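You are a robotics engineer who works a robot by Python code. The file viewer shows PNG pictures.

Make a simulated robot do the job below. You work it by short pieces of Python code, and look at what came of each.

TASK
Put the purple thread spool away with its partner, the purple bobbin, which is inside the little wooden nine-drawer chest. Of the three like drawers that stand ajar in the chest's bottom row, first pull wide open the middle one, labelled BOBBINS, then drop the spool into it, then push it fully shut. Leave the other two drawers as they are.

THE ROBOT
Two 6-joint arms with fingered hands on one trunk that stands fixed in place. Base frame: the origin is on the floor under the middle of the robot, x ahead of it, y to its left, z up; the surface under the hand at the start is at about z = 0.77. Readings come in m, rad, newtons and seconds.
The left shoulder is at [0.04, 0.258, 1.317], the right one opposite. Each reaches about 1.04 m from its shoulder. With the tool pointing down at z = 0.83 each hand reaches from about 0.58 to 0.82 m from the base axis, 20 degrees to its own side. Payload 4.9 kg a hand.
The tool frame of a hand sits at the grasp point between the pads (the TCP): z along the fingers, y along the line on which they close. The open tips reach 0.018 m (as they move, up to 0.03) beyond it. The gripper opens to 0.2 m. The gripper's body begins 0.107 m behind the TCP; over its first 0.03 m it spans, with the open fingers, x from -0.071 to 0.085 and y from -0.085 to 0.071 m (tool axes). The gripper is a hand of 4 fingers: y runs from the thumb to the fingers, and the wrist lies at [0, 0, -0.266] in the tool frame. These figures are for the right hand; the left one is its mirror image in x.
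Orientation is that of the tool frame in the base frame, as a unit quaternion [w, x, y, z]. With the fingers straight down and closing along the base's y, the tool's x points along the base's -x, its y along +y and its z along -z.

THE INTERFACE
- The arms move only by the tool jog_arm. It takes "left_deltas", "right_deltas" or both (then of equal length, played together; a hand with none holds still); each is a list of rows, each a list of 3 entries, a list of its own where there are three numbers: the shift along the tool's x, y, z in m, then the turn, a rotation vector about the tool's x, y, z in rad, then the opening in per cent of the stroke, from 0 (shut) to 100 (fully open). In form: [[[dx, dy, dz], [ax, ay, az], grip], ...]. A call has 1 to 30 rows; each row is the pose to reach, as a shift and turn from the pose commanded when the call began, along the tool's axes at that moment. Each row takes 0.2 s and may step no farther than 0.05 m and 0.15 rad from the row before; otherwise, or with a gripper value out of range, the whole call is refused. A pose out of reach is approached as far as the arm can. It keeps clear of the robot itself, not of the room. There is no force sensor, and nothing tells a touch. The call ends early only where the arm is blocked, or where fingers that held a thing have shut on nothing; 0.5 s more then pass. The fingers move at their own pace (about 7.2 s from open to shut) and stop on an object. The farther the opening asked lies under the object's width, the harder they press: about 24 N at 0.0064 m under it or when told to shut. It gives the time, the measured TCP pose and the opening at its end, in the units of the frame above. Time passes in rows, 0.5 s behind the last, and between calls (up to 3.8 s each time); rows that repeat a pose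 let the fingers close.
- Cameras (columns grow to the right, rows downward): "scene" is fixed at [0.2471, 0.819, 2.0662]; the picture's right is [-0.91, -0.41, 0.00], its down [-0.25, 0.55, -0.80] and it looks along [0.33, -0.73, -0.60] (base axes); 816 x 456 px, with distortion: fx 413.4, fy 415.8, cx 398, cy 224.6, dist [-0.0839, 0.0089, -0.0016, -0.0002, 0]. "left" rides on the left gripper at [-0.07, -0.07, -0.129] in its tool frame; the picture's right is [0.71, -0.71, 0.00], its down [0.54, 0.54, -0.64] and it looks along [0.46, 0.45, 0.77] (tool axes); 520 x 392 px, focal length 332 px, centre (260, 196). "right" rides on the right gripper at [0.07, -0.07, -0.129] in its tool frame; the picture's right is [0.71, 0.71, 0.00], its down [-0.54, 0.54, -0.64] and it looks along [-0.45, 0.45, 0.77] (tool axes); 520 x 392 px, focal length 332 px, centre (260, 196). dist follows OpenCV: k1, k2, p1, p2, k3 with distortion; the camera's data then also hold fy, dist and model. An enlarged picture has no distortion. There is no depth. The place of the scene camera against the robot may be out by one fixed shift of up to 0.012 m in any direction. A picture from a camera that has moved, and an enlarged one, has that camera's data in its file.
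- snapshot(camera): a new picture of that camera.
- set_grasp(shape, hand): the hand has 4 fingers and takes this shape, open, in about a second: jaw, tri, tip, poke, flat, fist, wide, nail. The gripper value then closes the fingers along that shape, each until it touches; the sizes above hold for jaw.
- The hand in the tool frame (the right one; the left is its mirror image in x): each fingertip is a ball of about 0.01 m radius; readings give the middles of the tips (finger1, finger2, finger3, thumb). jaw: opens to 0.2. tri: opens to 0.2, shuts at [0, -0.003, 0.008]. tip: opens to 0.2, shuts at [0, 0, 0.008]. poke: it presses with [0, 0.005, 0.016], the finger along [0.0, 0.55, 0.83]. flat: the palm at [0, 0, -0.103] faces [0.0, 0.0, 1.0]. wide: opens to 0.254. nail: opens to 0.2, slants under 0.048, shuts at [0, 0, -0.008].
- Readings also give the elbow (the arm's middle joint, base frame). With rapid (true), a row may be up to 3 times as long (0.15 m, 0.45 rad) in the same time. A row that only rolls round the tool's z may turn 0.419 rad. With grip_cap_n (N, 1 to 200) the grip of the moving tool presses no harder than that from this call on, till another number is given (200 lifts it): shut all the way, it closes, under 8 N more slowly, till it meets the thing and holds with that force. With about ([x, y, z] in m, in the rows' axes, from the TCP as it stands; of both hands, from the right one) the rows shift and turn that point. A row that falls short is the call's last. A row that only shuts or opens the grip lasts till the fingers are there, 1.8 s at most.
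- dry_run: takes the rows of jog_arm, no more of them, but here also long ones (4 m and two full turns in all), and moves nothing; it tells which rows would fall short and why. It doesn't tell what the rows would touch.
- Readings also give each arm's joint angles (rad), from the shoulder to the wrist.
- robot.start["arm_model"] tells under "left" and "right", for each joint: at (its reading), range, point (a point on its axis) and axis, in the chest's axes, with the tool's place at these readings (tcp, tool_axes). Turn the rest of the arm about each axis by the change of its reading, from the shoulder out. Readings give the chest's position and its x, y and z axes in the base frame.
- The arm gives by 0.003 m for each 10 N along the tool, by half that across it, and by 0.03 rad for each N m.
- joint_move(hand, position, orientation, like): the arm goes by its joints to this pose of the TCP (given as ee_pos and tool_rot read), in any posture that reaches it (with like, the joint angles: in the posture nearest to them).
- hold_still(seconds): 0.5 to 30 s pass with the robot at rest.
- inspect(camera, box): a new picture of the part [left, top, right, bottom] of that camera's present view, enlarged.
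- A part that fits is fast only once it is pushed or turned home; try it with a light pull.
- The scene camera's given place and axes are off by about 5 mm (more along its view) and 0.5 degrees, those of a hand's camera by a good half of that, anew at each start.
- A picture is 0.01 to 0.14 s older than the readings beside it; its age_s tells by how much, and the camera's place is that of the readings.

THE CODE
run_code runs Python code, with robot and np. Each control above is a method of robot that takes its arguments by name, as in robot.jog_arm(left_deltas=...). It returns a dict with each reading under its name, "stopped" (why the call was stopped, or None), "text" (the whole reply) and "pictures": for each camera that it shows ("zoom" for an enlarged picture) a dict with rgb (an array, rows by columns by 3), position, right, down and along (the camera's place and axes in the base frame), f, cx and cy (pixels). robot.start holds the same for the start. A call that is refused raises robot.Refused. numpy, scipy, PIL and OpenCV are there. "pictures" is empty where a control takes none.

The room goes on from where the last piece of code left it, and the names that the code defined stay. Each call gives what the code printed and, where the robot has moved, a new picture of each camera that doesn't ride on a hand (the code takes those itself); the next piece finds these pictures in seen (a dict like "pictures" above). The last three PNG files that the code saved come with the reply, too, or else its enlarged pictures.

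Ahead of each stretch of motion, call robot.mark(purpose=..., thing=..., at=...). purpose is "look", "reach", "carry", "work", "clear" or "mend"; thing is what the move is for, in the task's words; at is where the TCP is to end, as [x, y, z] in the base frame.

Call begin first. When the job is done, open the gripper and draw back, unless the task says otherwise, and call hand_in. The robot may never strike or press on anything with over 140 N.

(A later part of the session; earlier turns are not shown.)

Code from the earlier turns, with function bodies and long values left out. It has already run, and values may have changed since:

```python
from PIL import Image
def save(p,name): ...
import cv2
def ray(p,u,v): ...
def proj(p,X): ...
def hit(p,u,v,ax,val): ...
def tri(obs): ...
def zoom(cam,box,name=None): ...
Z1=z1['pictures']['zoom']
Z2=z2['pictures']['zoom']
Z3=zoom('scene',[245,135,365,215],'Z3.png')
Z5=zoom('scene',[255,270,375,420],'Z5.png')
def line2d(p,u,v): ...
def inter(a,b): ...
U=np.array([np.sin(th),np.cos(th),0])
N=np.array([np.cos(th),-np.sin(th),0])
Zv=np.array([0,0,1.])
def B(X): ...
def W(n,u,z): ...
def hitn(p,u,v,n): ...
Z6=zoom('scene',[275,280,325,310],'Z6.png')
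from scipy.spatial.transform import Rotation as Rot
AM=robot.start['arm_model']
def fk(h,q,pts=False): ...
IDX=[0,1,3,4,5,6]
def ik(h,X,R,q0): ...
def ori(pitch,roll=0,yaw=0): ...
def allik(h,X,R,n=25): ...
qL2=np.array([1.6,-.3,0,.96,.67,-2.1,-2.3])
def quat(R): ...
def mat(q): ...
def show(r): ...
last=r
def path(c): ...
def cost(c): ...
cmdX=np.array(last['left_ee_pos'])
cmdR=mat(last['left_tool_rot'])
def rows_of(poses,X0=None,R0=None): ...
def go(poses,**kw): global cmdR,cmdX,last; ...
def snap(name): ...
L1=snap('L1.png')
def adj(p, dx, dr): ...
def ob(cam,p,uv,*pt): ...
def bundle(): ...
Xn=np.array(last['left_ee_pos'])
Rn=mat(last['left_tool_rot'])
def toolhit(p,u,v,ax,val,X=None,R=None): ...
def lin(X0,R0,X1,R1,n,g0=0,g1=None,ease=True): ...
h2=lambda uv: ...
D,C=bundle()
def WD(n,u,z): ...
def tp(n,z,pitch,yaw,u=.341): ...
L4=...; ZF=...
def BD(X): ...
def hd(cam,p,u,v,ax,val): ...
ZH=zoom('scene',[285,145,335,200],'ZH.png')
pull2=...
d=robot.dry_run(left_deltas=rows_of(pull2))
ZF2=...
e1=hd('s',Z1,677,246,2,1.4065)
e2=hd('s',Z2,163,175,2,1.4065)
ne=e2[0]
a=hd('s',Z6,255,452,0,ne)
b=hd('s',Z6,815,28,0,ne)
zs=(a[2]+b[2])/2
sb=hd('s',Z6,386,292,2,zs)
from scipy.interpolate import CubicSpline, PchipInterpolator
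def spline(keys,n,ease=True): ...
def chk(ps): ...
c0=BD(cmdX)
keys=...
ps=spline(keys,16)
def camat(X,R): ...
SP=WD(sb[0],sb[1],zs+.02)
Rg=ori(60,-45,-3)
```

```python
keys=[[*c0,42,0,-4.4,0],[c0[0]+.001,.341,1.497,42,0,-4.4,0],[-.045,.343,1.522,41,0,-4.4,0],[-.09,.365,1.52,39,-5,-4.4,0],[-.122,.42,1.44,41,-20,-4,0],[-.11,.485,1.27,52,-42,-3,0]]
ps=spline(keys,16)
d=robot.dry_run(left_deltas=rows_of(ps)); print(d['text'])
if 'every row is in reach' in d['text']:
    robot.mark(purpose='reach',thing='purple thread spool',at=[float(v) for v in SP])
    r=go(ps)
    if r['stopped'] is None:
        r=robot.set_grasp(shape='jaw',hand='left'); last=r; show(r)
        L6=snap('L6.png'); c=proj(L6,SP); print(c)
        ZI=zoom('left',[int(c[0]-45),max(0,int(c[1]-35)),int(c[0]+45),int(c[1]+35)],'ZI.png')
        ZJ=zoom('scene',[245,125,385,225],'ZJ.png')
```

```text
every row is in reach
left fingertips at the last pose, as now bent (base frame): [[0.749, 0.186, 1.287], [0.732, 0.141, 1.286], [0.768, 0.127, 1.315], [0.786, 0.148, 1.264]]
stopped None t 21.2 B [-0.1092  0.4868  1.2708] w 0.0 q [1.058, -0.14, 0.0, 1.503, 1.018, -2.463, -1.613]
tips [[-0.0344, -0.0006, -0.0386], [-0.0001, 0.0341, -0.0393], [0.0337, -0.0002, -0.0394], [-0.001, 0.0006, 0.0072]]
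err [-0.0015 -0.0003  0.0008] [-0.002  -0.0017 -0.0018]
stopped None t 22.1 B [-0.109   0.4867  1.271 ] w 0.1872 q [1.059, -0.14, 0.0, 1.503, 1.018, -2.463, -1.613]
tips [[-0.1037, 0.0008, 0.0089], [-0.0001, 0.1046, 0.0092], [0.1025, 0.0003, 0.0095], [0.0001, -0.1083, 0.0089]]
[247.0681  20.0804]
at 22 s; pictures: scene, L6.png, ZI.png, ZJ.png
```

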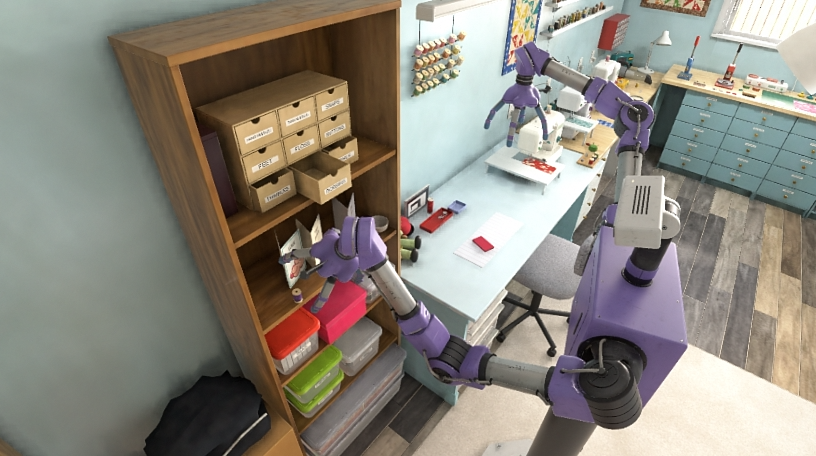

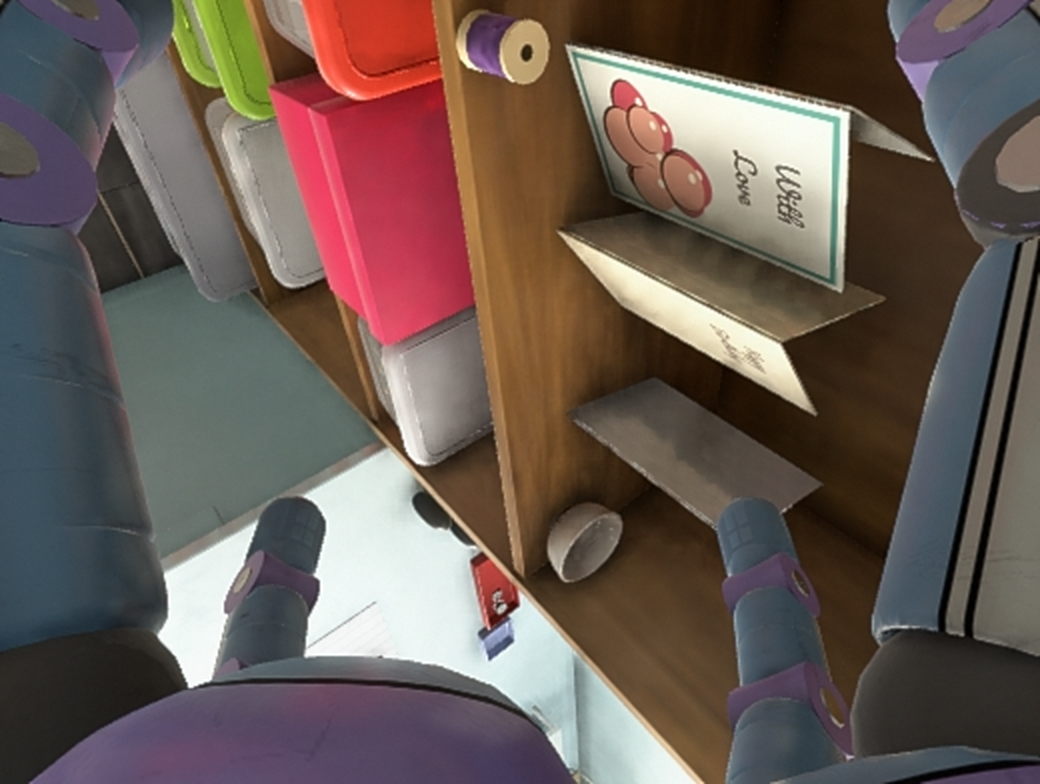

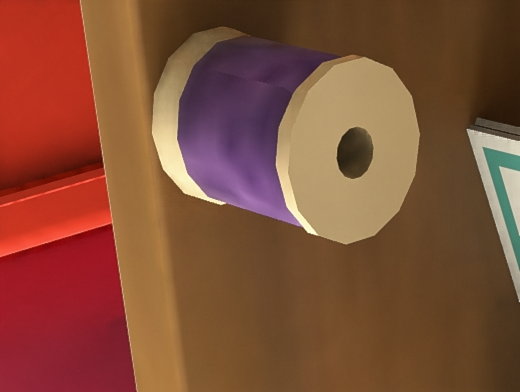

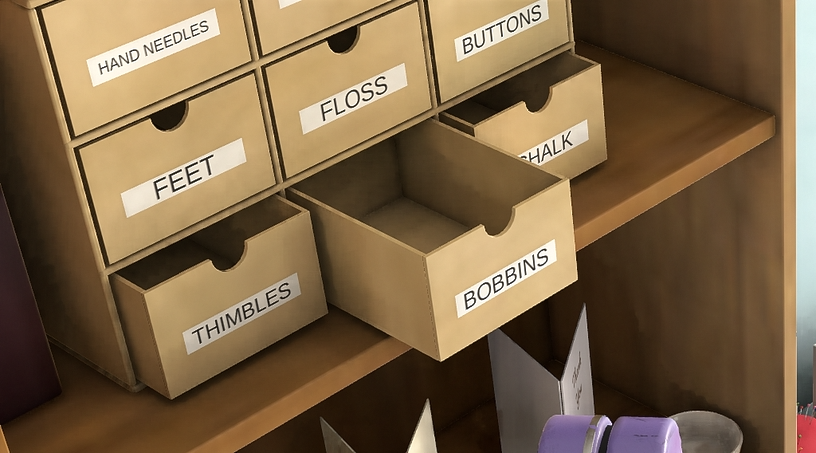

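```python
def triC(obs):
    X,e=tri([(adj(p,*C[c]),u+.5,v+.5) for c,p,u,v in obs]); return BD(X),e
top,e=triC([('s',Z6,360,178),('l',ZI,355,152)]); print(top,e)
print('card',triC([('s',Z6,274,142),('l',ZI,467,129)]))
Rg=ori(62,-45,-3)
SP=WD(top[0],top[1],top[2]-.018)
Pp=SP-Rg[:,2]*.072
ps=lin(cmdX,cmdR,Pp,Rg,14,28,28)
print(BD(Pp)); d=robot.dry_run(left_deltas=rows_of(ps)); print(d['text'])
if 'every row is in reach' in d['text'] and np.linalg.norm(top-[.022,.501,1.104])<.015:
    r=go(ps); L7=snap('L7.png'); c=proj(L7,SP); print(c)
    ZK=zoom('left',[int(c[0]-70),max(0,int(c[1]-52)),int(c[0]+70),int(c[1]+52)],'ZK.png')
    ZL=zoom('scene',[240,170,420,330],'ZL.png')
```

```text
[0.0316 0.4955 1.0922] [array([1. , 0.6]), array([ 1.3, -0.8])]
card (array([0.0908, 0.4809, 1.0523]), [array([1.8, 1.9]), array([ 3. , -0.8])])
[-0.0022  0.4968  1.1377]
every row is in reach
left fingertips at the last pose, as now bent (base frame): [[0.85, 0.226, 1.095], [0.804, 0.078, 1.095], [0.935, 0.038, 1.166], [0.981, 0.186, 1.168]]
at 22 s; pictures: scene
```

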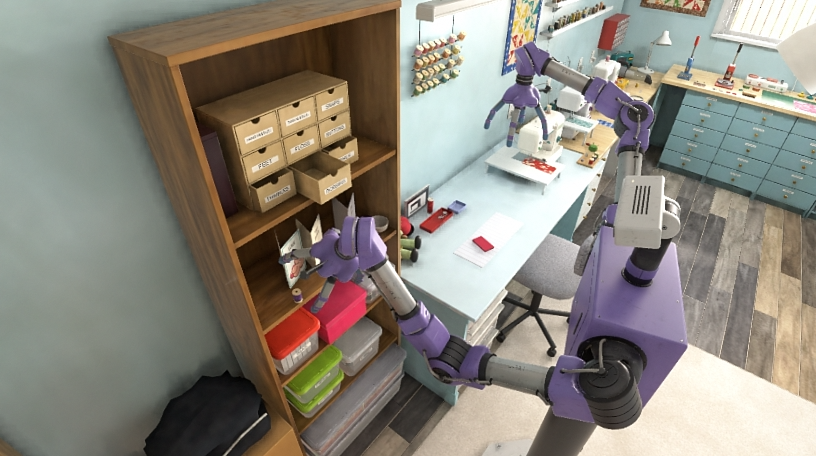

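```python
SP=WD(.024,.500,1.084)
Pp=SP-Rg[:,2]*.062
ps=lin(cmdX,cmdR,Pp,Rg,14,28,28)
r=go(ps); L7=snap('L7.png'); c=proj(L7,SP); print(c)
ZK=zoom('left',[int(c[0]-70),max(0,int(c[1]-52)),int(c[0]+70),int(c[1]+52)],'ZK.png')
ZL=zoom('scene',[240,170,420,330],'ZL.png')
```

```text
stopped None t 25.5 B [-0.0021  0.5025  1.139 ] w 0.0561 q [1.227, -0.126, 0.0, 0.81, 0.651, -1.89, -1.932]
tips [[-0.0385, -0.0002, 0.0088], [0.0005, 0.0372, 0.0079], [0.0379, -0.0005, 0.0078], [-0.0006, -0.0385, 0.0076]]
err [0.0007 0.0005 0.0003] [ 0.0014 -0.0039  0.0015]
[259.0684 121.5623]
at 26 s; pictures: scene, L7.png, ZK.png, ZL.png
```

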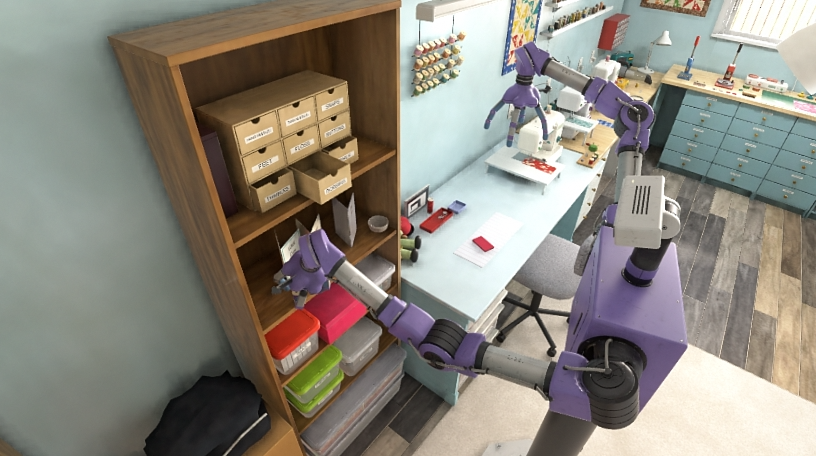

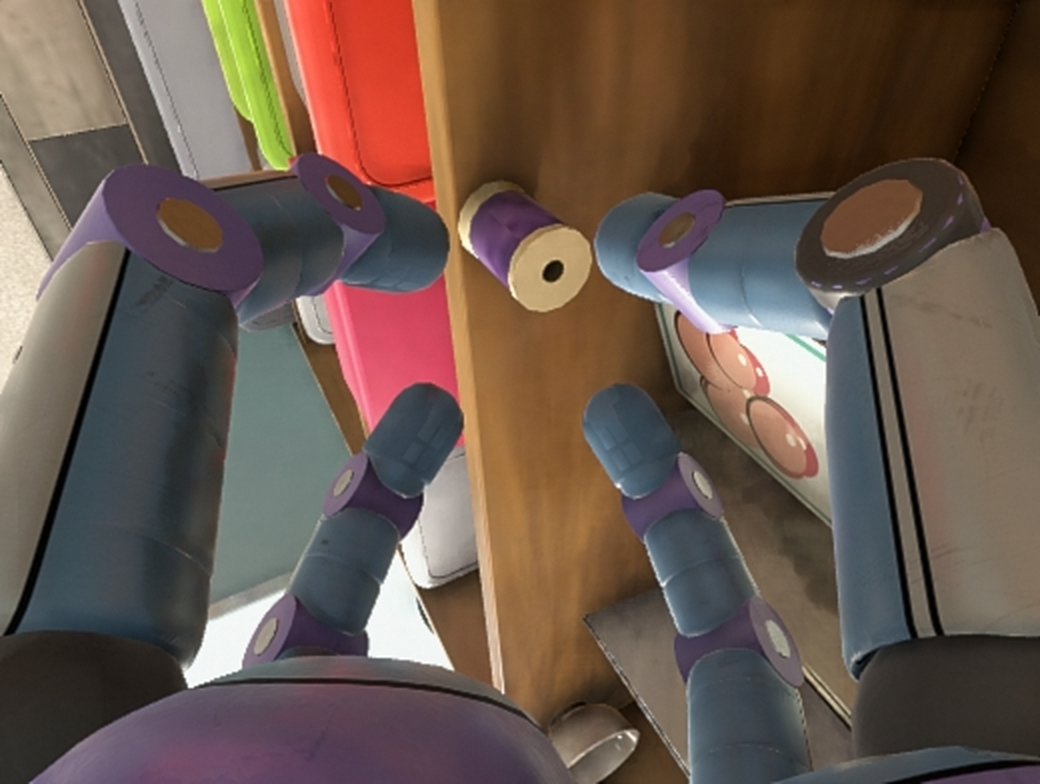

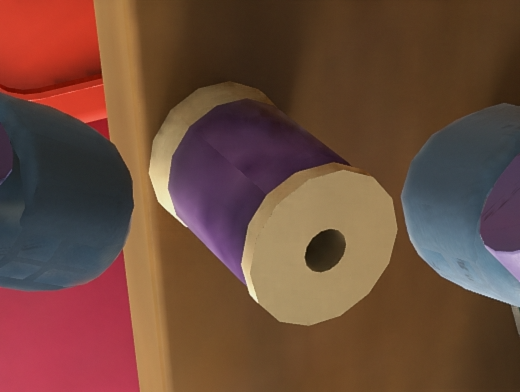

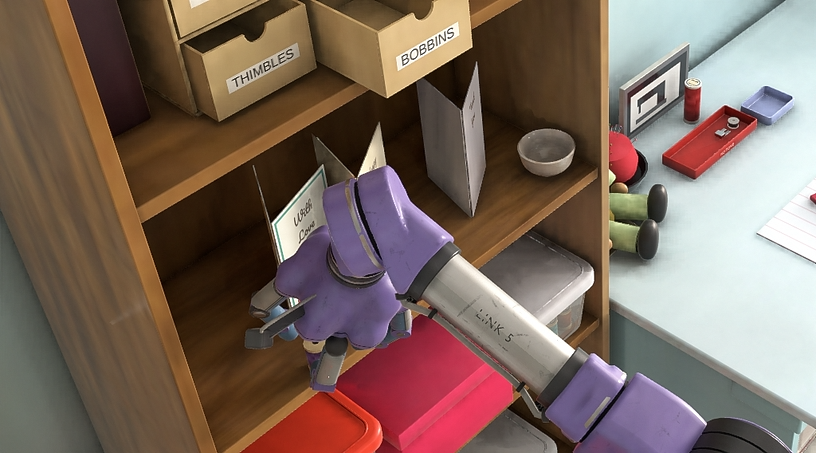

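```python
print(triC([('l',ZK,325,250),('l',ZI,355,152)]))
X,e=tri([(ZK,325.5,250.5),(ZI,355.5,152.5)]); print(BD(X),e)
print(triC([('l',ZK,325,250),('s',Z6,360,178)]))
Xc=np.array(last['left_ee_pos']); Rc=mat(last['left_tool_rot'])
im=np.array(Image.open('L7.png'))
for t in last['left_fingertips']:
    w=Xc+Rc@np.array(t); print(BD(w))
    for cam,col in ((L7,(255,255,0)),(adj(L7,*C['l']),(0,255,0))):
        v=w-cam['position']; v/=np.linalg.norm(v); a=np.cross(v,Zv); a/=np.linalg.norm(a); b=np.cross(v,a)
        pts=np.array([proj(cam,w+.01*(a*np.cos(x)+b*np.sin(x))) for x in np.linspace(0,6.28,40)])*2
        cv2.polylines(im,[pts.round().astype(np.int32)],True,col,1)
Image.fromarray(im[150:500,300:750]).resize((1125,875),Image.LANCZOS).save('ov.png')
# range from apparent size
for p,a,b in ((ZI,(358,56),(346,244)),(ZK,(243,262),(397,230)),(Z6,(299,188),(421,168))):
    print([round(np.linalg.norm(hit(p,*a,2,z)-hit(p,*b,2,z)),4) for z in (1.09,1.095,1.10,1.105)])
```

```text
(array([0.0243, 0.4984, 1.1015]), [array([-0.2, -0. ]), array([0.2, 0. ])])
[0.0275 0.4973 1.1017] [array([5.3, 2.4]), array([-5.5, -1.8])]
(array([0.0221, 0.5011, 1.1044]), [array([-2.9, -3.3]), array([ 0.5, -3. ])])
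[-0.0232  0.5298  1.1185]
[-0.0246  0.4758  1.1197]
[0.0222 0.4743 1.1449]
[0.0237 0.5284 1.145 ]
[np.float64(0.0292), np.float64(0.0287), np.float64(0.0282), np.float64(0.0276)]
[np.float64(0.0311), np.float64(0.0301), np.float64(0.0292), np.float64(0.0282)]
[np.float64(0.0283), np.float64(0.0281), np.float64(0.028), np.float64(0.0278)]
at 26 s; pictures: ov.png
```

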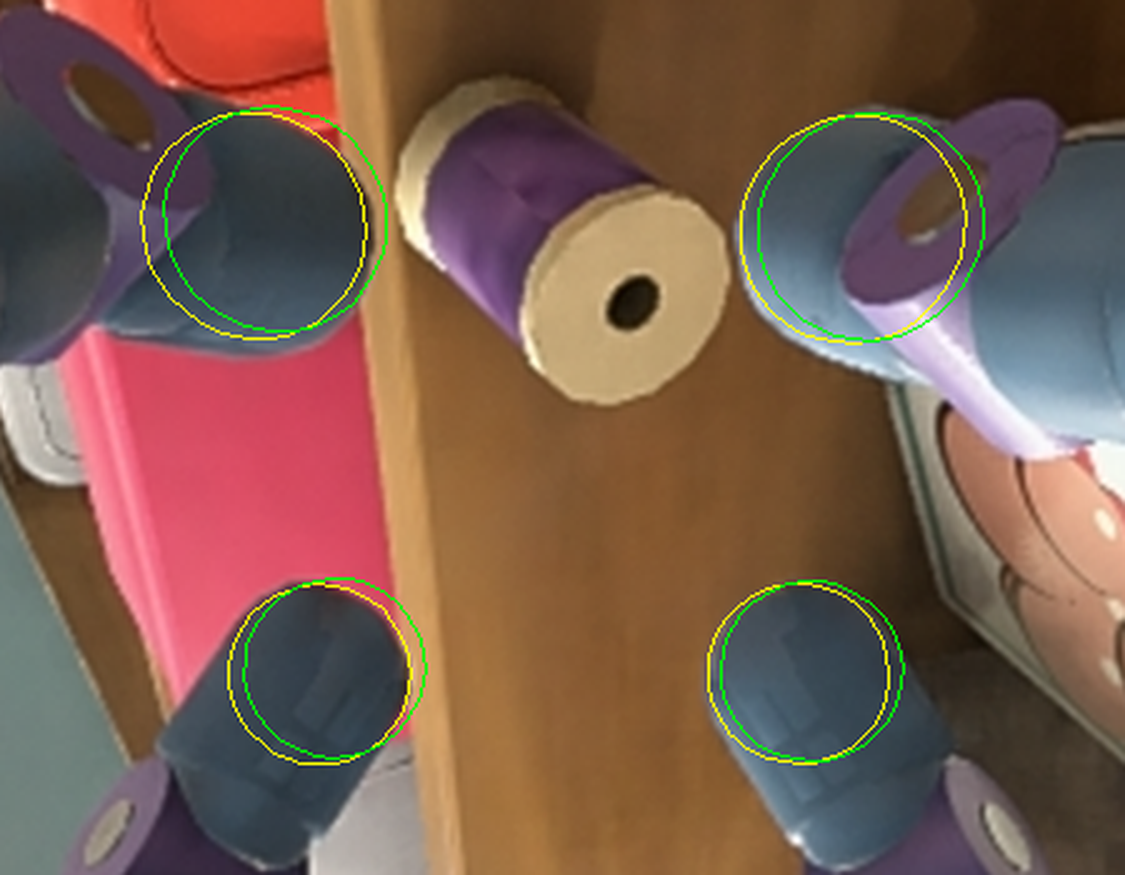

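```python
wr=Xc-Rc[:,2]*.266; zl=adj(ZL,*C['s'])
print(BD(wr),proj(zl,wr),'px per m',ZL['f']/((wr-zl['position'])@zl['along']))
Rg2=ori(67,-45,-3); Pg=WD(.0252,.4985,1.085)-Rg2[:,2]*.008
print(BD(Pg-Rg2[:,2]*.266))
q,e=ik('left',Pg,Rg2,last['left_joint angles']); print(q,e)
def axis_at(q,j):
    m=AM['left'];R=np.eye(3)
    for i in range(j):
        a=np.array(m['axis'][i])
        if np.linalg.norm(a)>.5: R=R@Rot.from_rotvec(a*(q[i]-m['at'][i])).as_matrix()
    return R@np.array(m['axis'][j])
a=axis_at(last['left_joint angles'],5); print(a@N,a@U,a[2],proj(zl,wr+a*.05),proj(zl,wr-a*.05))
```

```text
[-0.1301  0.5056  1.3735] [374.4679 217.6942] px per m 1093.5334566387075
[-0.0818  0.5025  1.3372]
[ 1.5072 -0.1285  0.      0.1699  0.5024 -1.5128 -2.093 ] 0.004403764477611465
-0.5913860805870773 -0.7594571800501161 0.27108737587386955 [425.6568 198.1988] [323.2196 237.2122]
at 26 s; pictures: none, as the robot has not moved
```

```python
Rg2=ori(63.5,-45,-2); Pg=WD(.0252,.498,1.086)-Rg2[:,2]*.008
print(ik('left',Pg,Rg2,last['left_joint angles']))
g0=BD(Pg); c0=BD(cmdX)
ps=spline([[*c0,62,-45,-3,28],[g0[0]-.006,g0[1]+.0005,g0[2]+.024,63,-45,-2.5,26],[*g0,63.5,-45,-2,22]],7)
d=robot.dry_run(left_deltas=rows_of(ps)); print(d['text'])
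if 'every row is in reach' in d['text']:
    r=go(ps); L8=snap('L8.png')
    if r['stopped'] is None and np.linalg.norm(np.array(r['left_ee_pos'])-Pg)<.003:
        r=go([(Pg,Rg2,0)],grip_cap_n=7); print(r['text']); L9=snap('L9.png')
```

```text
(array([ 1.3351, -0.1322,  0.    ,  0.4886,  0.532 , -1.6368, -2.0242]), np.float64(1.7300092007881976e-13))
every row is in reach
left fingertips at the last pose, as now bent (base frame): [[0.9, 0.16, 1.075], [0.885, 0.109, 1.075], [0.931, 0.095, 1.099], [0.946, 0.146, 1.099]]
stopped None t 27.4 B [0.0236 0.5005 1.0935] w 0.0435 q [1.34, -0.131, 0.0, 0.482, 0.532, -1.639, -2.026]
tips [[-0.0312, -0.0003, 0.0081], [0.0005, 0.0323, 0.0083], [0.0318, -0.0007, 0.0081], [-0.0004, -0.031, 0.0078]]
err [0.0002 0.0021 0.0003] [ 0.0017  0.0034 -0.0002]
stopped None t 28.8 B [0.0236 0.5004 1.0934] w 0.0258 q [1.34, -0.131, 0.0, 0.482, 0.532, -1.639, -2.026]
tips [[-0.0201, 0.0, 0.0087], [0.0007, 0.0222, 0.008], [0.0218, -0.0003, 0.0081], [0.0005, -0.0212, 0.007]]
err [0.0002 0.002  0.0002] [ 0.0017  0.0034 -0.0002]
clock: 28.8
left_ee_pos: [0.912, 0.1298, 1.0934]
left_tool_rot: [-0.057, 0.838, -0.495, 0.22]
left_gripper_width: 0.0258
left_shape: jaw
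left_fingertips: [[-0.0201, 0.0, 0.0087], [0.0007, 0.0222, 0.008], [0.0218, -0.0003, 0.0081], [0.0005, -0.0212, 0.007]]
left_joint angles: [1.34, -0.131, 0.0, 0.482, 0.532, -1.639, -2.026]
left_elbow: [0.4079, 0.2086, 1.2642]
right_ee_pos: [0.433, -0.6628, 1.4058]
right_tool_rot: [0.0, 0.0, 1.0, 0.001]
right_gripper_width: 0.1998
right_shape: jaw
right_fingertips: [[0.1089, 0.0, 0.0077], [0.0004, 0.1084, 0.0087], [-0.1093, 0.0003, 0.0083], [-0.0002, -0.1104, 0.0078]]
right_joint angles: [0.017, 2.281, 0.0, 1.243, -1.707, 2.26, 0.501]
right_elbow: [0.0703, -0.541, 1.5607]
left joints allow a turn about the tool's z of: [0.873, -4.887]
chest position: [0.0004, 0.0001, 1.3169]
chest axes: [[1.0, 0.0, 0.0], [0.0, 1.0, 0.0], [0.0, 0.0, 1.0]]
at 29 s; pictures: scene, L8.png, L9.png
```

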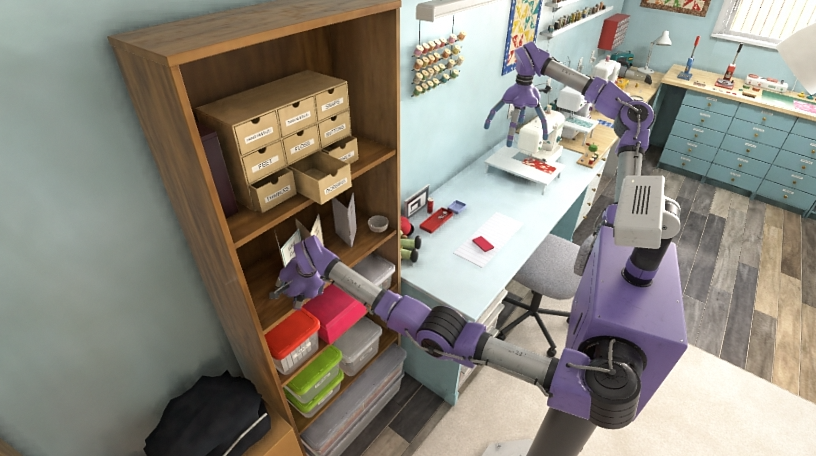

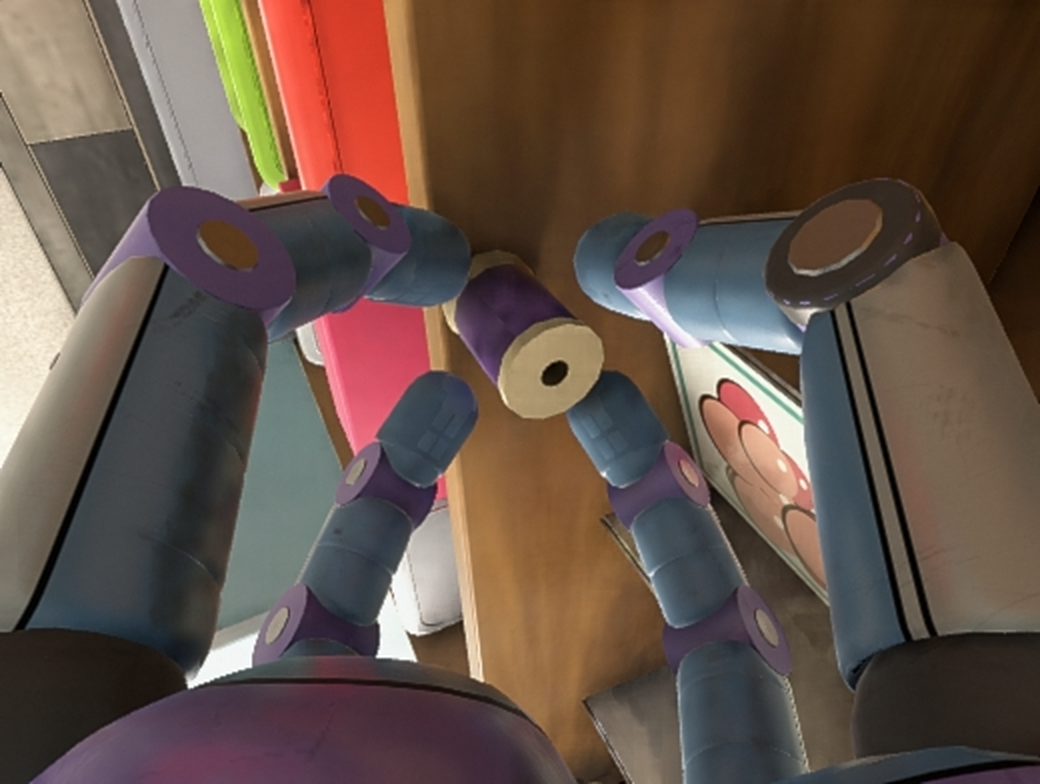

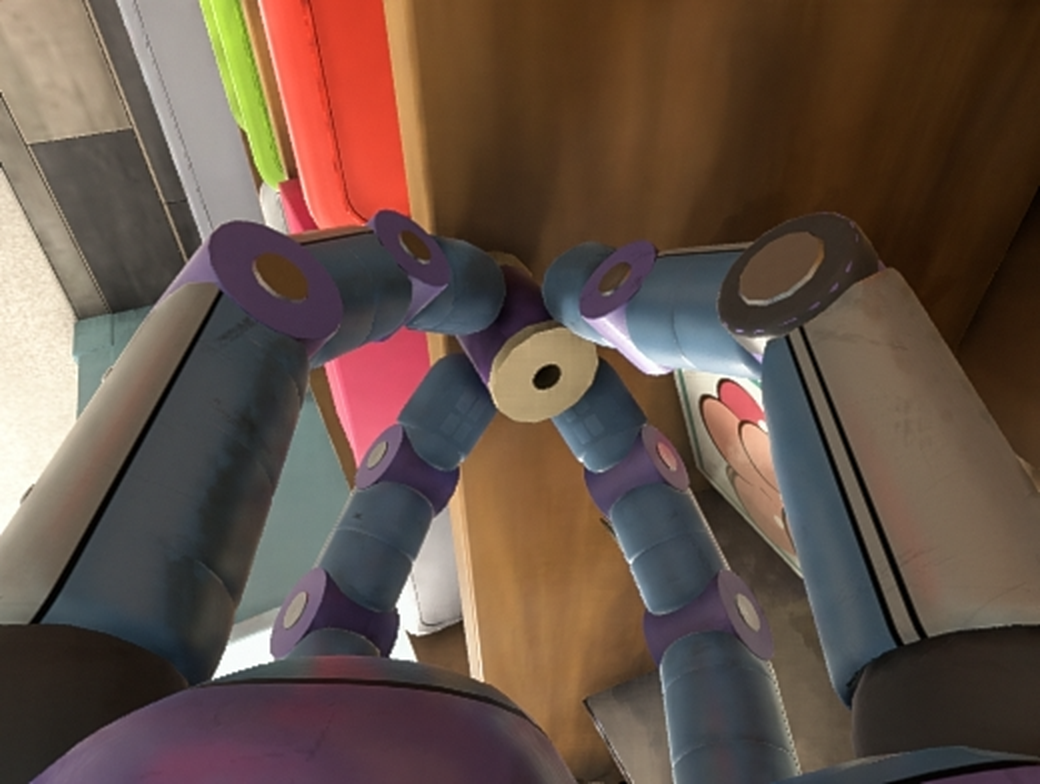

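```python
Xc=np.array(last['left_ee_pos']); Rc=mat(last['left_tool_rot'])
print(toolhit(L9,307,138,0,-.01,Xc,Rc),toolhit(L9,391.5,133.5,0,-.01,Xc,Rc),toolhit(L8,327,122,0,-.01,Xc,Rc),toolhit(L8,418,117.5,0,-.01,Xc,Rc))
def handpts(rt):
    ch=np.array([[rt,.008],[.0335+(rt-.021)*.85,-.019],[.049+(rt-.021)*.65,-.054],[.056,-.115]]); out=[]
    for dx,dy in ((1,0),(-1,0),(0,1),(0,-1)):
        for a,b in zip(ch[:-1],ch[1:]):
            for t in np.linspace(0,1,7):
                r_,z=a+(b-a)*t; out.append([dx*r_,dy*r_,z,.0125])
        out.append([dx*.05,dy*.05,-.14,.028])
    out+=[[0,0,.008,.024],[-.075,-.075,-.14,.025],[0,0,-.2,.05],[0,0,-.266,.06]]
    return np.array(out)
def boxd(P,lo,hi): return np.linalg.norm(np.maximum(0,np.maximum(np.array(lo)-P,P-np.array(hi))),axis=1)
BOX=dict(front=([-.041,.281,1.411],[-.037,.403,1.487]),lw=([-.041,.399,1.411],[.09,.403,1.487]),rw=([-.041,.281,1.411],[.09,.285,1.487]),fl=([-.041,.281,1.411],[.09,.403,1.415]),
  chest=([.085,.148,1.487],[.27,.538,1.658]),shelf=([.007,0,1.388],[.3,.66,1.407]),side=([0,.653,0],[.3,.68,1.87]),thim=([.056,.411,1.411],[.09,.532,1.487]),chalk=([.056,.152,1.411],[.09,.273,1.487]))
def clear(X,R,rt=.021,H=None):
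    H=handpts(rt) if H is None else H
    P=np.array([BD(X+R@h[:3]) for h in H]); d={k:(boxd(P,*b)-H[:,3]).min() for k,b in BOX.items()}
    return [(k,round(float(d[k]),3)) for k in sorted(d,key=d.get)[:2]]
for n in (.02,.03,.04):
  for pitch in (38,41,44):
    for z in (1.485,1.495):
        X=WD(n,.335,z);R=ori(pitch,-45,-3); q,e=ik('left',X,R,qL2); print(n,pitch,z,np.round(q[[1,3]],2),round(e,4),clear(X,R,.038))
L10=snap('L10.png')
```

```text
[-0.01   -0.0356 -0.0158] [-0.01   -0.0623 -0.0458] [-0.01   -0.0453 -0.0157] [-0.01   -0.07   -0.0468]
0.02 38 1.485 [-0.33  0.72] 0.0 [('front', -0.013), ('rw', -0.001)]
0.02 38 1.495 [-0.33  0.67] 0.0 [('front', -0.01), ('rw', 0.0)]
0.02 41 1.485 [-0.32  0.58] 0.0 [('front', -0.013), ('rw', -0.001)]
0.02 41 1.495 [-0.32  0.52] 0.0 [('front', -0.008), ('rw', 0.001)]
0.02 44 1.485 [-0.31  0.35] 0.0 [('front', -0.013), ('rw', -0.0)]
0.02 44 1.495 [-0.3   0.17] 0.0012 [('front', -0.006), ('rw', 0.003)]
0.03 38 1.485 [-0.33  0.62] 0.0 [('front', -0.013), ('rw', -0.002)]
0.03 38 1.495 [-0.32  0.57] 0.0 [('front', -0.007), ('rw', 0.0)]
0.03 41 1.485 [-0.31  0.44] 0.0 [('front', -0.011), ('rw', -0.002)]
0.03 41 1.495 [-0.31  0.34] 0.0 [('front', -0.004), ('rw', 0.001)]
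0.03 44 1.485 [-0.31  0.17] 0.0045 [('front', -0.009), ('rw', -0.001)]
0.03 44 1.495 [-0.3   0.17] 0.008 [('front', -0.001), ('rw', 0.003)]
0.04 38 1.485 [-0.32  0.51] 0.0 [('front', -0.008), ('rw', -0.002)]
0.04 38 1.495 [-0.31  0.43] 0.0 [('front', -0.002), ('rw', 0.0)]
0.04 41 1.485 [-0.31  0.17] 0.0013 [('front', -0.006), ('rw', -0.002)]
0.04 41 1.495 [-0.31  0.17] 0.0048 [('front', 0.001), ('rw', 0.001)]
0.04 44 1.485 [-0.31  0.17] 0.0113 [('front', -0.004), ('rw', -0.001)]
0.04 44 1.495 [-0.3   0.17] 0.0148 [('rw', 0.003), ('front', 0.004)]
at 29 s; pictures: L10.png
```

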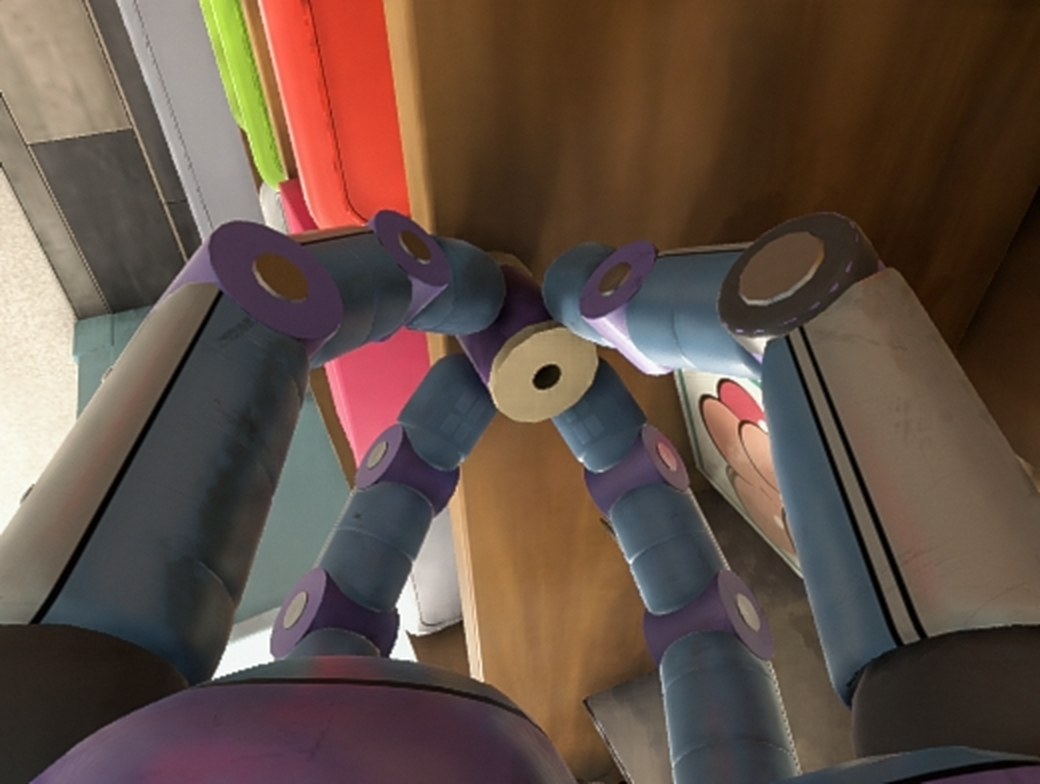

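```python
def handpts(rt):
    ch=np.array([[rt,.008],[.0356+(rt-.021)*.97,-.016],[.0623+(rt-.021)*.77,-.0465],[.056,-.115]]); out=[]
    for dx,dy in ((1,0),(-1,0),(0,1),(0,-1)):
        for a,b,rr in zip(ch[:-1],ch[1:],(.011,.013,.014)):
            for t in np.linspace(0,1,7):
                r_,z=a+(b-a)*t; out.append([dx*r_,dy*r_,z,rr])
        out.append([dx*.05,dy*.05,-.14,.028])
    out+=[[0,0,.008,.025],[-.075,-.075,-.14,.025],[0,0,-.2,.05],[0,0,-.266,.06]]
    return np.array(out)
res=[]
H=handpts(.037)
for n in (.015,.03,.042):
  for pitch in (36,38,40,42,44):
    for roll in (-45,-25):
      for yaw in (0,):
        for z in np.arange(1.485,1.53,.004):
            X=WD(n,.342,z);R=ori(pitch,roll,yaw); c=clear(X,R,H=H)
            if c[0][1]>=.004:
                q,e=ik('left',X,R,qL2); res.append((round(z,3),n,pitch,roll,yaw,round(q[3],2),round(e,4),c)); break
for x in sorted(res):
    if x[6]<1e-3: print(x)
c0=BD(cmdX)
keys=[[*c0,63.5,-45,-2,0],[c0[0]-.006,c0[1],1.125,62,-45,-2,0],[-.04,.495,1.22,55,-45,-2,0],[-.065,.49,1.38,45,-45,-2,0],[-.068,.475,1.49,41,-45,-2,0],[-.05,.42,1.543,40,-45,-2,0],[-.02,.365,1.542,40,-45,-2,0],[.005,.342,1.53,40,-45,-2,0]]
ps=spline(keys,22); chk(ps); print([clear(p[0],p[1])[0] for p in ps])
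```

```text
(np.float64(1.517), 0.015, 42, -45, 0, np.float64(0.27), np.float64(0.0), [('front', 0.004), ('rw', 0.008)])
(np.float64(1.521), 0.015, 38, -45, 0, np.float64(0.58), np.float64(0.0), [('front', 0.005), ('rw', 0.008)])
(np.float64(1.521), 0.015, 40, -45, 0, np.float64(0.45), np.float64(0.0), [('front', 0.006), ('rw', 0.01)])
(np.float64(1.521), 0.03, 36, -45, 0, np.float64(0.52), np.float64(0.0), [('front', 0.005), ('rw', 0.005)])
(np.float64(1.521), 0.03, 38, -45, 0, np.float64(0.35), np.float64(0.0), [('front', 0.007), ('rw', 0.007)])
(np.float64(1.521), 0.042, 36, -45, 0, np.float64(0.27), np.float64(0.0), [('rw', 0.005), ('lw', 0.005)])
(np.float64(1.525), 0.015, 36, -45, 0, np.float64(0.66), np.float64(0.0), [('front', 0.007), ('rw', 0.01)])
(np.float64(1.529), 0.015, 40, -25, 0, np.float64(0.37), np.float64(0.0), [('front', 0.005), ('rw', 0.022)])
(np.float64(1.529), 0.03, 38, -25, 0, np.float64(0.17), np.float64(0.0005), [('front', 0.004), ('rw', 0.017)])
[0.02  0.498 1.105] [ 1.32 -0.13  0.54  0.55 -1.68 -2.01] 0.0 wr [-0.1   0.5   1.34] el [0.41 0.21 1.26] 0
[0.017 0.498 1.12 ] [ 1.31 -0.13  0.61  0.57 -1.73 -1.98] 0.0 wr [-0.11  0.5   1.35] el [0.41 0.21 1.25] 0
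[0.011 0.498 1.137] [ 1.28 -0.13  0.7   0.6  -1.8  -1.95] 0.0 wr [-0.12  0.5   1.37] el [0.4  0.21 1.24] 0
[-0.     0.498  1.157] [ 1.23 -0.13  0.84  0.64 -1.89 -1.91] 0.0 wr [-0.13  0.5   1.39] el [0.4  0.21 1.22] 0
[-0.017  0.497  1.178] [ 1.18 -0.13  0.99  0.69 -1.99 -1.86] 0.0 wr [-0.16  0.5   1.4 ] el [0.39 0.21 1.21] 0
[-0.033  0.496  1.203] [ 1.15 -0.13  1.11  0.75 -2.08 -1.81] 0.0 wr [-0.18  0.5   1.42] el [0.39 0.21 1.19] 0
[-0.043  0.495  1.231] [ 1.15 -0.13  1.19  0.79 -2.13 -1.77] 0.0 wr [-0.2   0.5   1.45] el [0.39 0.21 1.19] 0
[-0.05   0.494  1.263] [ 1.16 -0.13  1.24  0.82 -2.18 -1.74] 0.0 wr [-0.21  0.5   1.47] el [0.39 0.21 1.2 ] 0
[-0.057  0.493  1.298] [ 1.19 -0.13  1.27  0.85 -2.22 -1.71] 0.0 wr [-0.23  0.5   1.5 ] el [0.4  0.21 1.21] 0
[-0.061  0.492  1.335] [ 1.23 -0.13  1.29  0.88 -2.24 -1.68] 0.0 wr [-0.24  0.5   1.53] el [0.4  0.21 1.23] 0
[-0.065  0.49   1.372] [ 1.29 -0.12  1.28  0.91 -2.26 -1.66] 0.0 wr [-0.25  0.49  1.56] el [0.41 0.21 1.24] 0
[-0.066  0.488  1.409] [ 1.35 -0.12  1.25  0.92 -2.27 -1.64] 0.0 wr [-0.26  0.49  1.59] el [0.41 0.21 1.27] 0
[-0.067  0.484  1.447] [ 1.42 -0.12  1.21  0.93 -2.27 -1.63] 0.0 wr [-0.26  0.49  1.63] el [0.41 0.21 1.3 ] 0
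[-0.068  0.477  1.481] [ 1.49 -0.13  1.15  0.93 -2.26 -1.62] 0.0 wr [-0.27  0.48  1.66] el [0.41 0.21 1.32] 0
[-0.066  0.465  1.51 ] [ 1.57 -0.14  1.08  0.91 -2.24 -1.62] 0.0 wr [-0.27  0.47  1.68] el [0.41 0.21 1.35] 0
[-0.058  0.44   1.535] [ 1.64 -0.18  0.98  0.86 -2.19 -1.63] 0.0 wr [-0.26  0.44  1.71] el [0.4  0.19 1.38] 0
[-0.049  0.416  1.543] [ 1.69 -0.21  0.91  0.81 -2.13 -1.64] 0.0 wr [-0.25  0.42  1.71] el [0.4  0.18 1.39] 0
[-0.038  0.393  1.543] [ 1.71 -0.24  0.85  0.75 -2.07 -1.65] 0.0 wr [-0.24  0.4   1.71] el [0.39 0.17 1.4 ] 0
[-0.026  0.373  1.542] [ 1.75 -0.27  0.76  0.7  -2.   -1.67] 0.0 wr [-0.23  0.38  1.71] el [0.39 0.16 1.41] 0
[-0.014  0.358  1.541] [ 1.79 -0.29  0.67  0.66 -1.92 -1.69] 0.0 wr [-0.22  0.36  1.71] el [0.38 0.15 1.43] 0
[-0.004  0.349  1.535] [ 1.82 -0.3   0.6   0.63 -1.85 -1.71] 0.0 wr [-0.21  0.35  1.71] el [0.38 0.15 1.44] 0
[0.005 0.342 1.53 ] [ 1.84 -0.31  0.53  0.6  -1.79 -1.73] 0.0 wr [-0.2   0.35  1.7 ] el [0.37 0.15 1.44] 0
every row is in reach
left fingertips at the last pose, as now bent (base frame): [[0.856, -0.004, 1.514], [0.847, -0.032, 1.513], [0.866, -0.038, 1.537], [0.873, -0.008, 1.537]]
[('side', 0.038), ('side', 0.041), ('side', 0.047), ('side', 0.059), ('shelf', 0.07), ('shelf', 0.072), ('front', 0.064), ('front', 0.062), ('front', 0.05), ('front', 0.037), ('front', 0.036), ('front', 0.036), ('front', 0.04), ('front', 0.046), ('front', 0.042), ('front', 0.033), ('front', 0.028), ('front', 0.026), ('front', 0.028), ('front', 0.03), ('front', 0.026), ('front', 0.023)]
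at 29 s; pictures: scene
```

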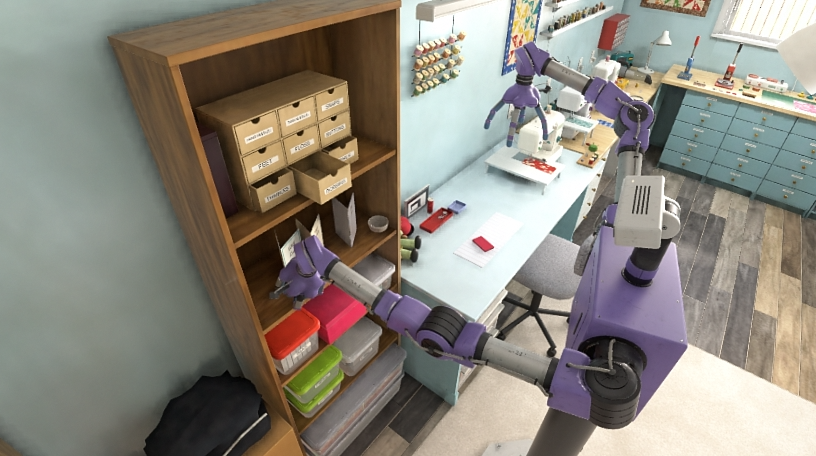

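```python
keys=[[*c0,63.5,-45,-2,0],[c0[0]-.006,c0[1],1.125,62,-45,-2,0],[-.04,.495,1.22,55,-45,-2,0],[-.065,.49,1.38,45,-45,-2,0],[-.068,.475,1.49,41,-45,-2,0],[-.05,.42,1.543,40,-45,-2,0],[-.02,.365,1.542,40,-45,-1.5,0],[.005,.344,1.53,40,-45,-1,0],[.023,.340,1.516,39.7,-45,-1,0]]
ps=spline(keys,24); print([clear(p[0],p[1])[0] for p in ps[-5:]],clear(*ps[-1][:2],.034),ik('left',*ps[-1][:2],qL2))
d=robot.dry_run(left_deltas=rows_of(ps)); print(d['text'])
if 'every row is in reach' in d['text']:
    robot.mark(purpose='carry',thing='purple thread spool',at=[float(v) for v in ps[-1][0]])
    r=go(ps); L11=snap('L11.png'); ZM=zoom('scene',[245,115,385,215],'ZM.png')
```

```text
[('front', 0.029), ('front', 0.029), ('front', 0.023), ('front', 0.017), ('front', 0.011)] [('front', 0.004), ('rw', 0.006)] (array([ 1.8879, -0.3102,  0.    ,  0.3872,  0.5357, -1.6554, -1.7709]), np.float64(5.486879586028171e-10))
every row is in reach
left fingertips at the last pose, as now bent (base frame): [[0.873, -0.011, 1.5], [0.864, -0.039, 1.499], [0.883, -0.044, 1.523], [0.89, -0.014, 1.523]]
stopped None t 34.1 B [0.0224 0.3424 1.5175] w 0.0258 q [1.89, -0.307, 0.0, 0.387, 0.538, -1.656, -1.777]
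tips [[-0.0201, 0.0, 0.0087], [0.0007, 0.0222, 0.008], [0.0217, -0.0001, 0.008], [0.0005, -0.0212, 0.007]]
err [0.0001 0.0021 0.0015] [ 0.0035 -0.0027 -0.0027]
at 34 s; pictures: scene, L11.png, ZM.png
```

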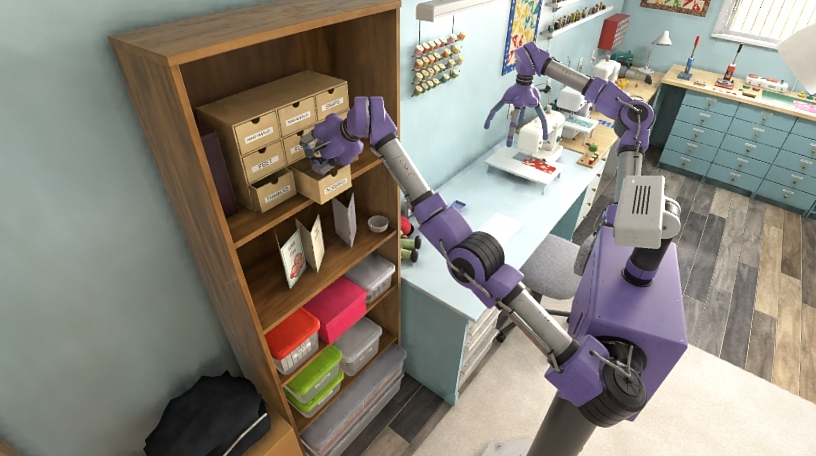

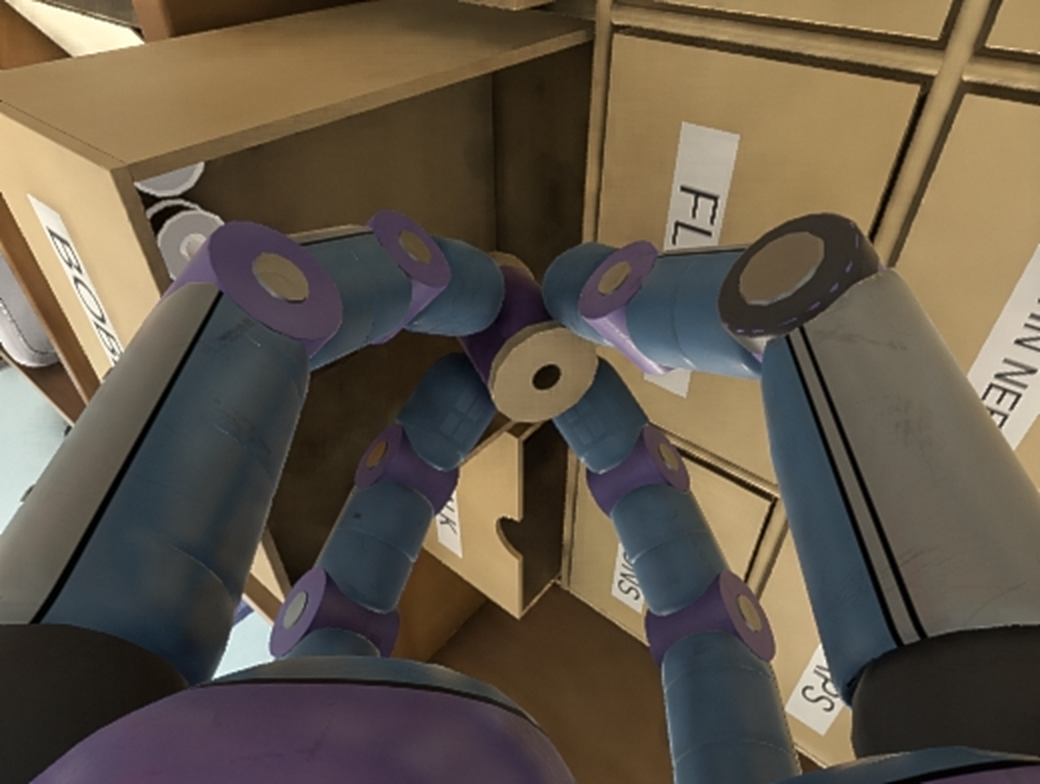

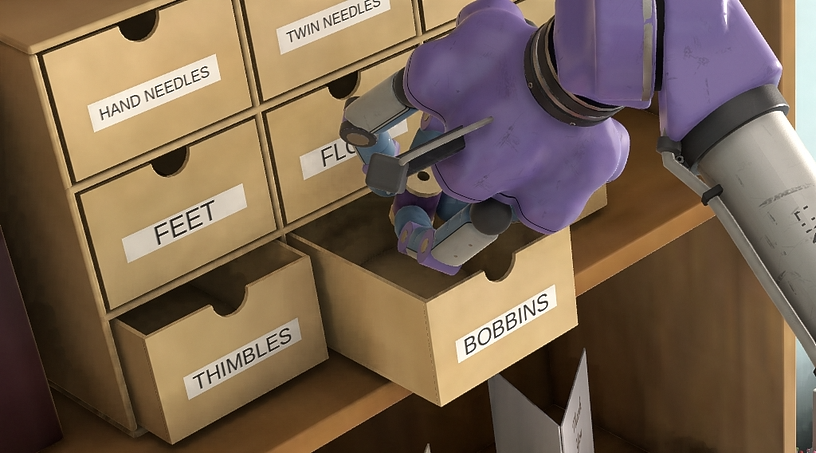

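```python
robot.mark(purpose='clear',thing='purple thread spool',at=[float(v) for v in cmdX])
r=go([(cmdX,cmdR,24)]); L12=snap('L12.png'); ZN=zoom('scene',[245,115,385,215],'ZN.png')
```

```text
stopped None t 35.1 B [0.0225 0.3425 1.5174] w 0.0495 q [1.887, -0.307, 0.0, 0.391, 0.538, -1.656, -1.777]
tips [[-0.0334, -0.0004, 0.0085], [-0.0007, 0.034, 0.0078], [0.0331, 0.0005, 0.0075], [0.0002, -0.033, 0.0071]]
err [0.0002 0.0022 0.0014] [ 0.002  -0.0018 -0.0035]
at 35 s; pictures: scene, L12.png, ZN.png
```

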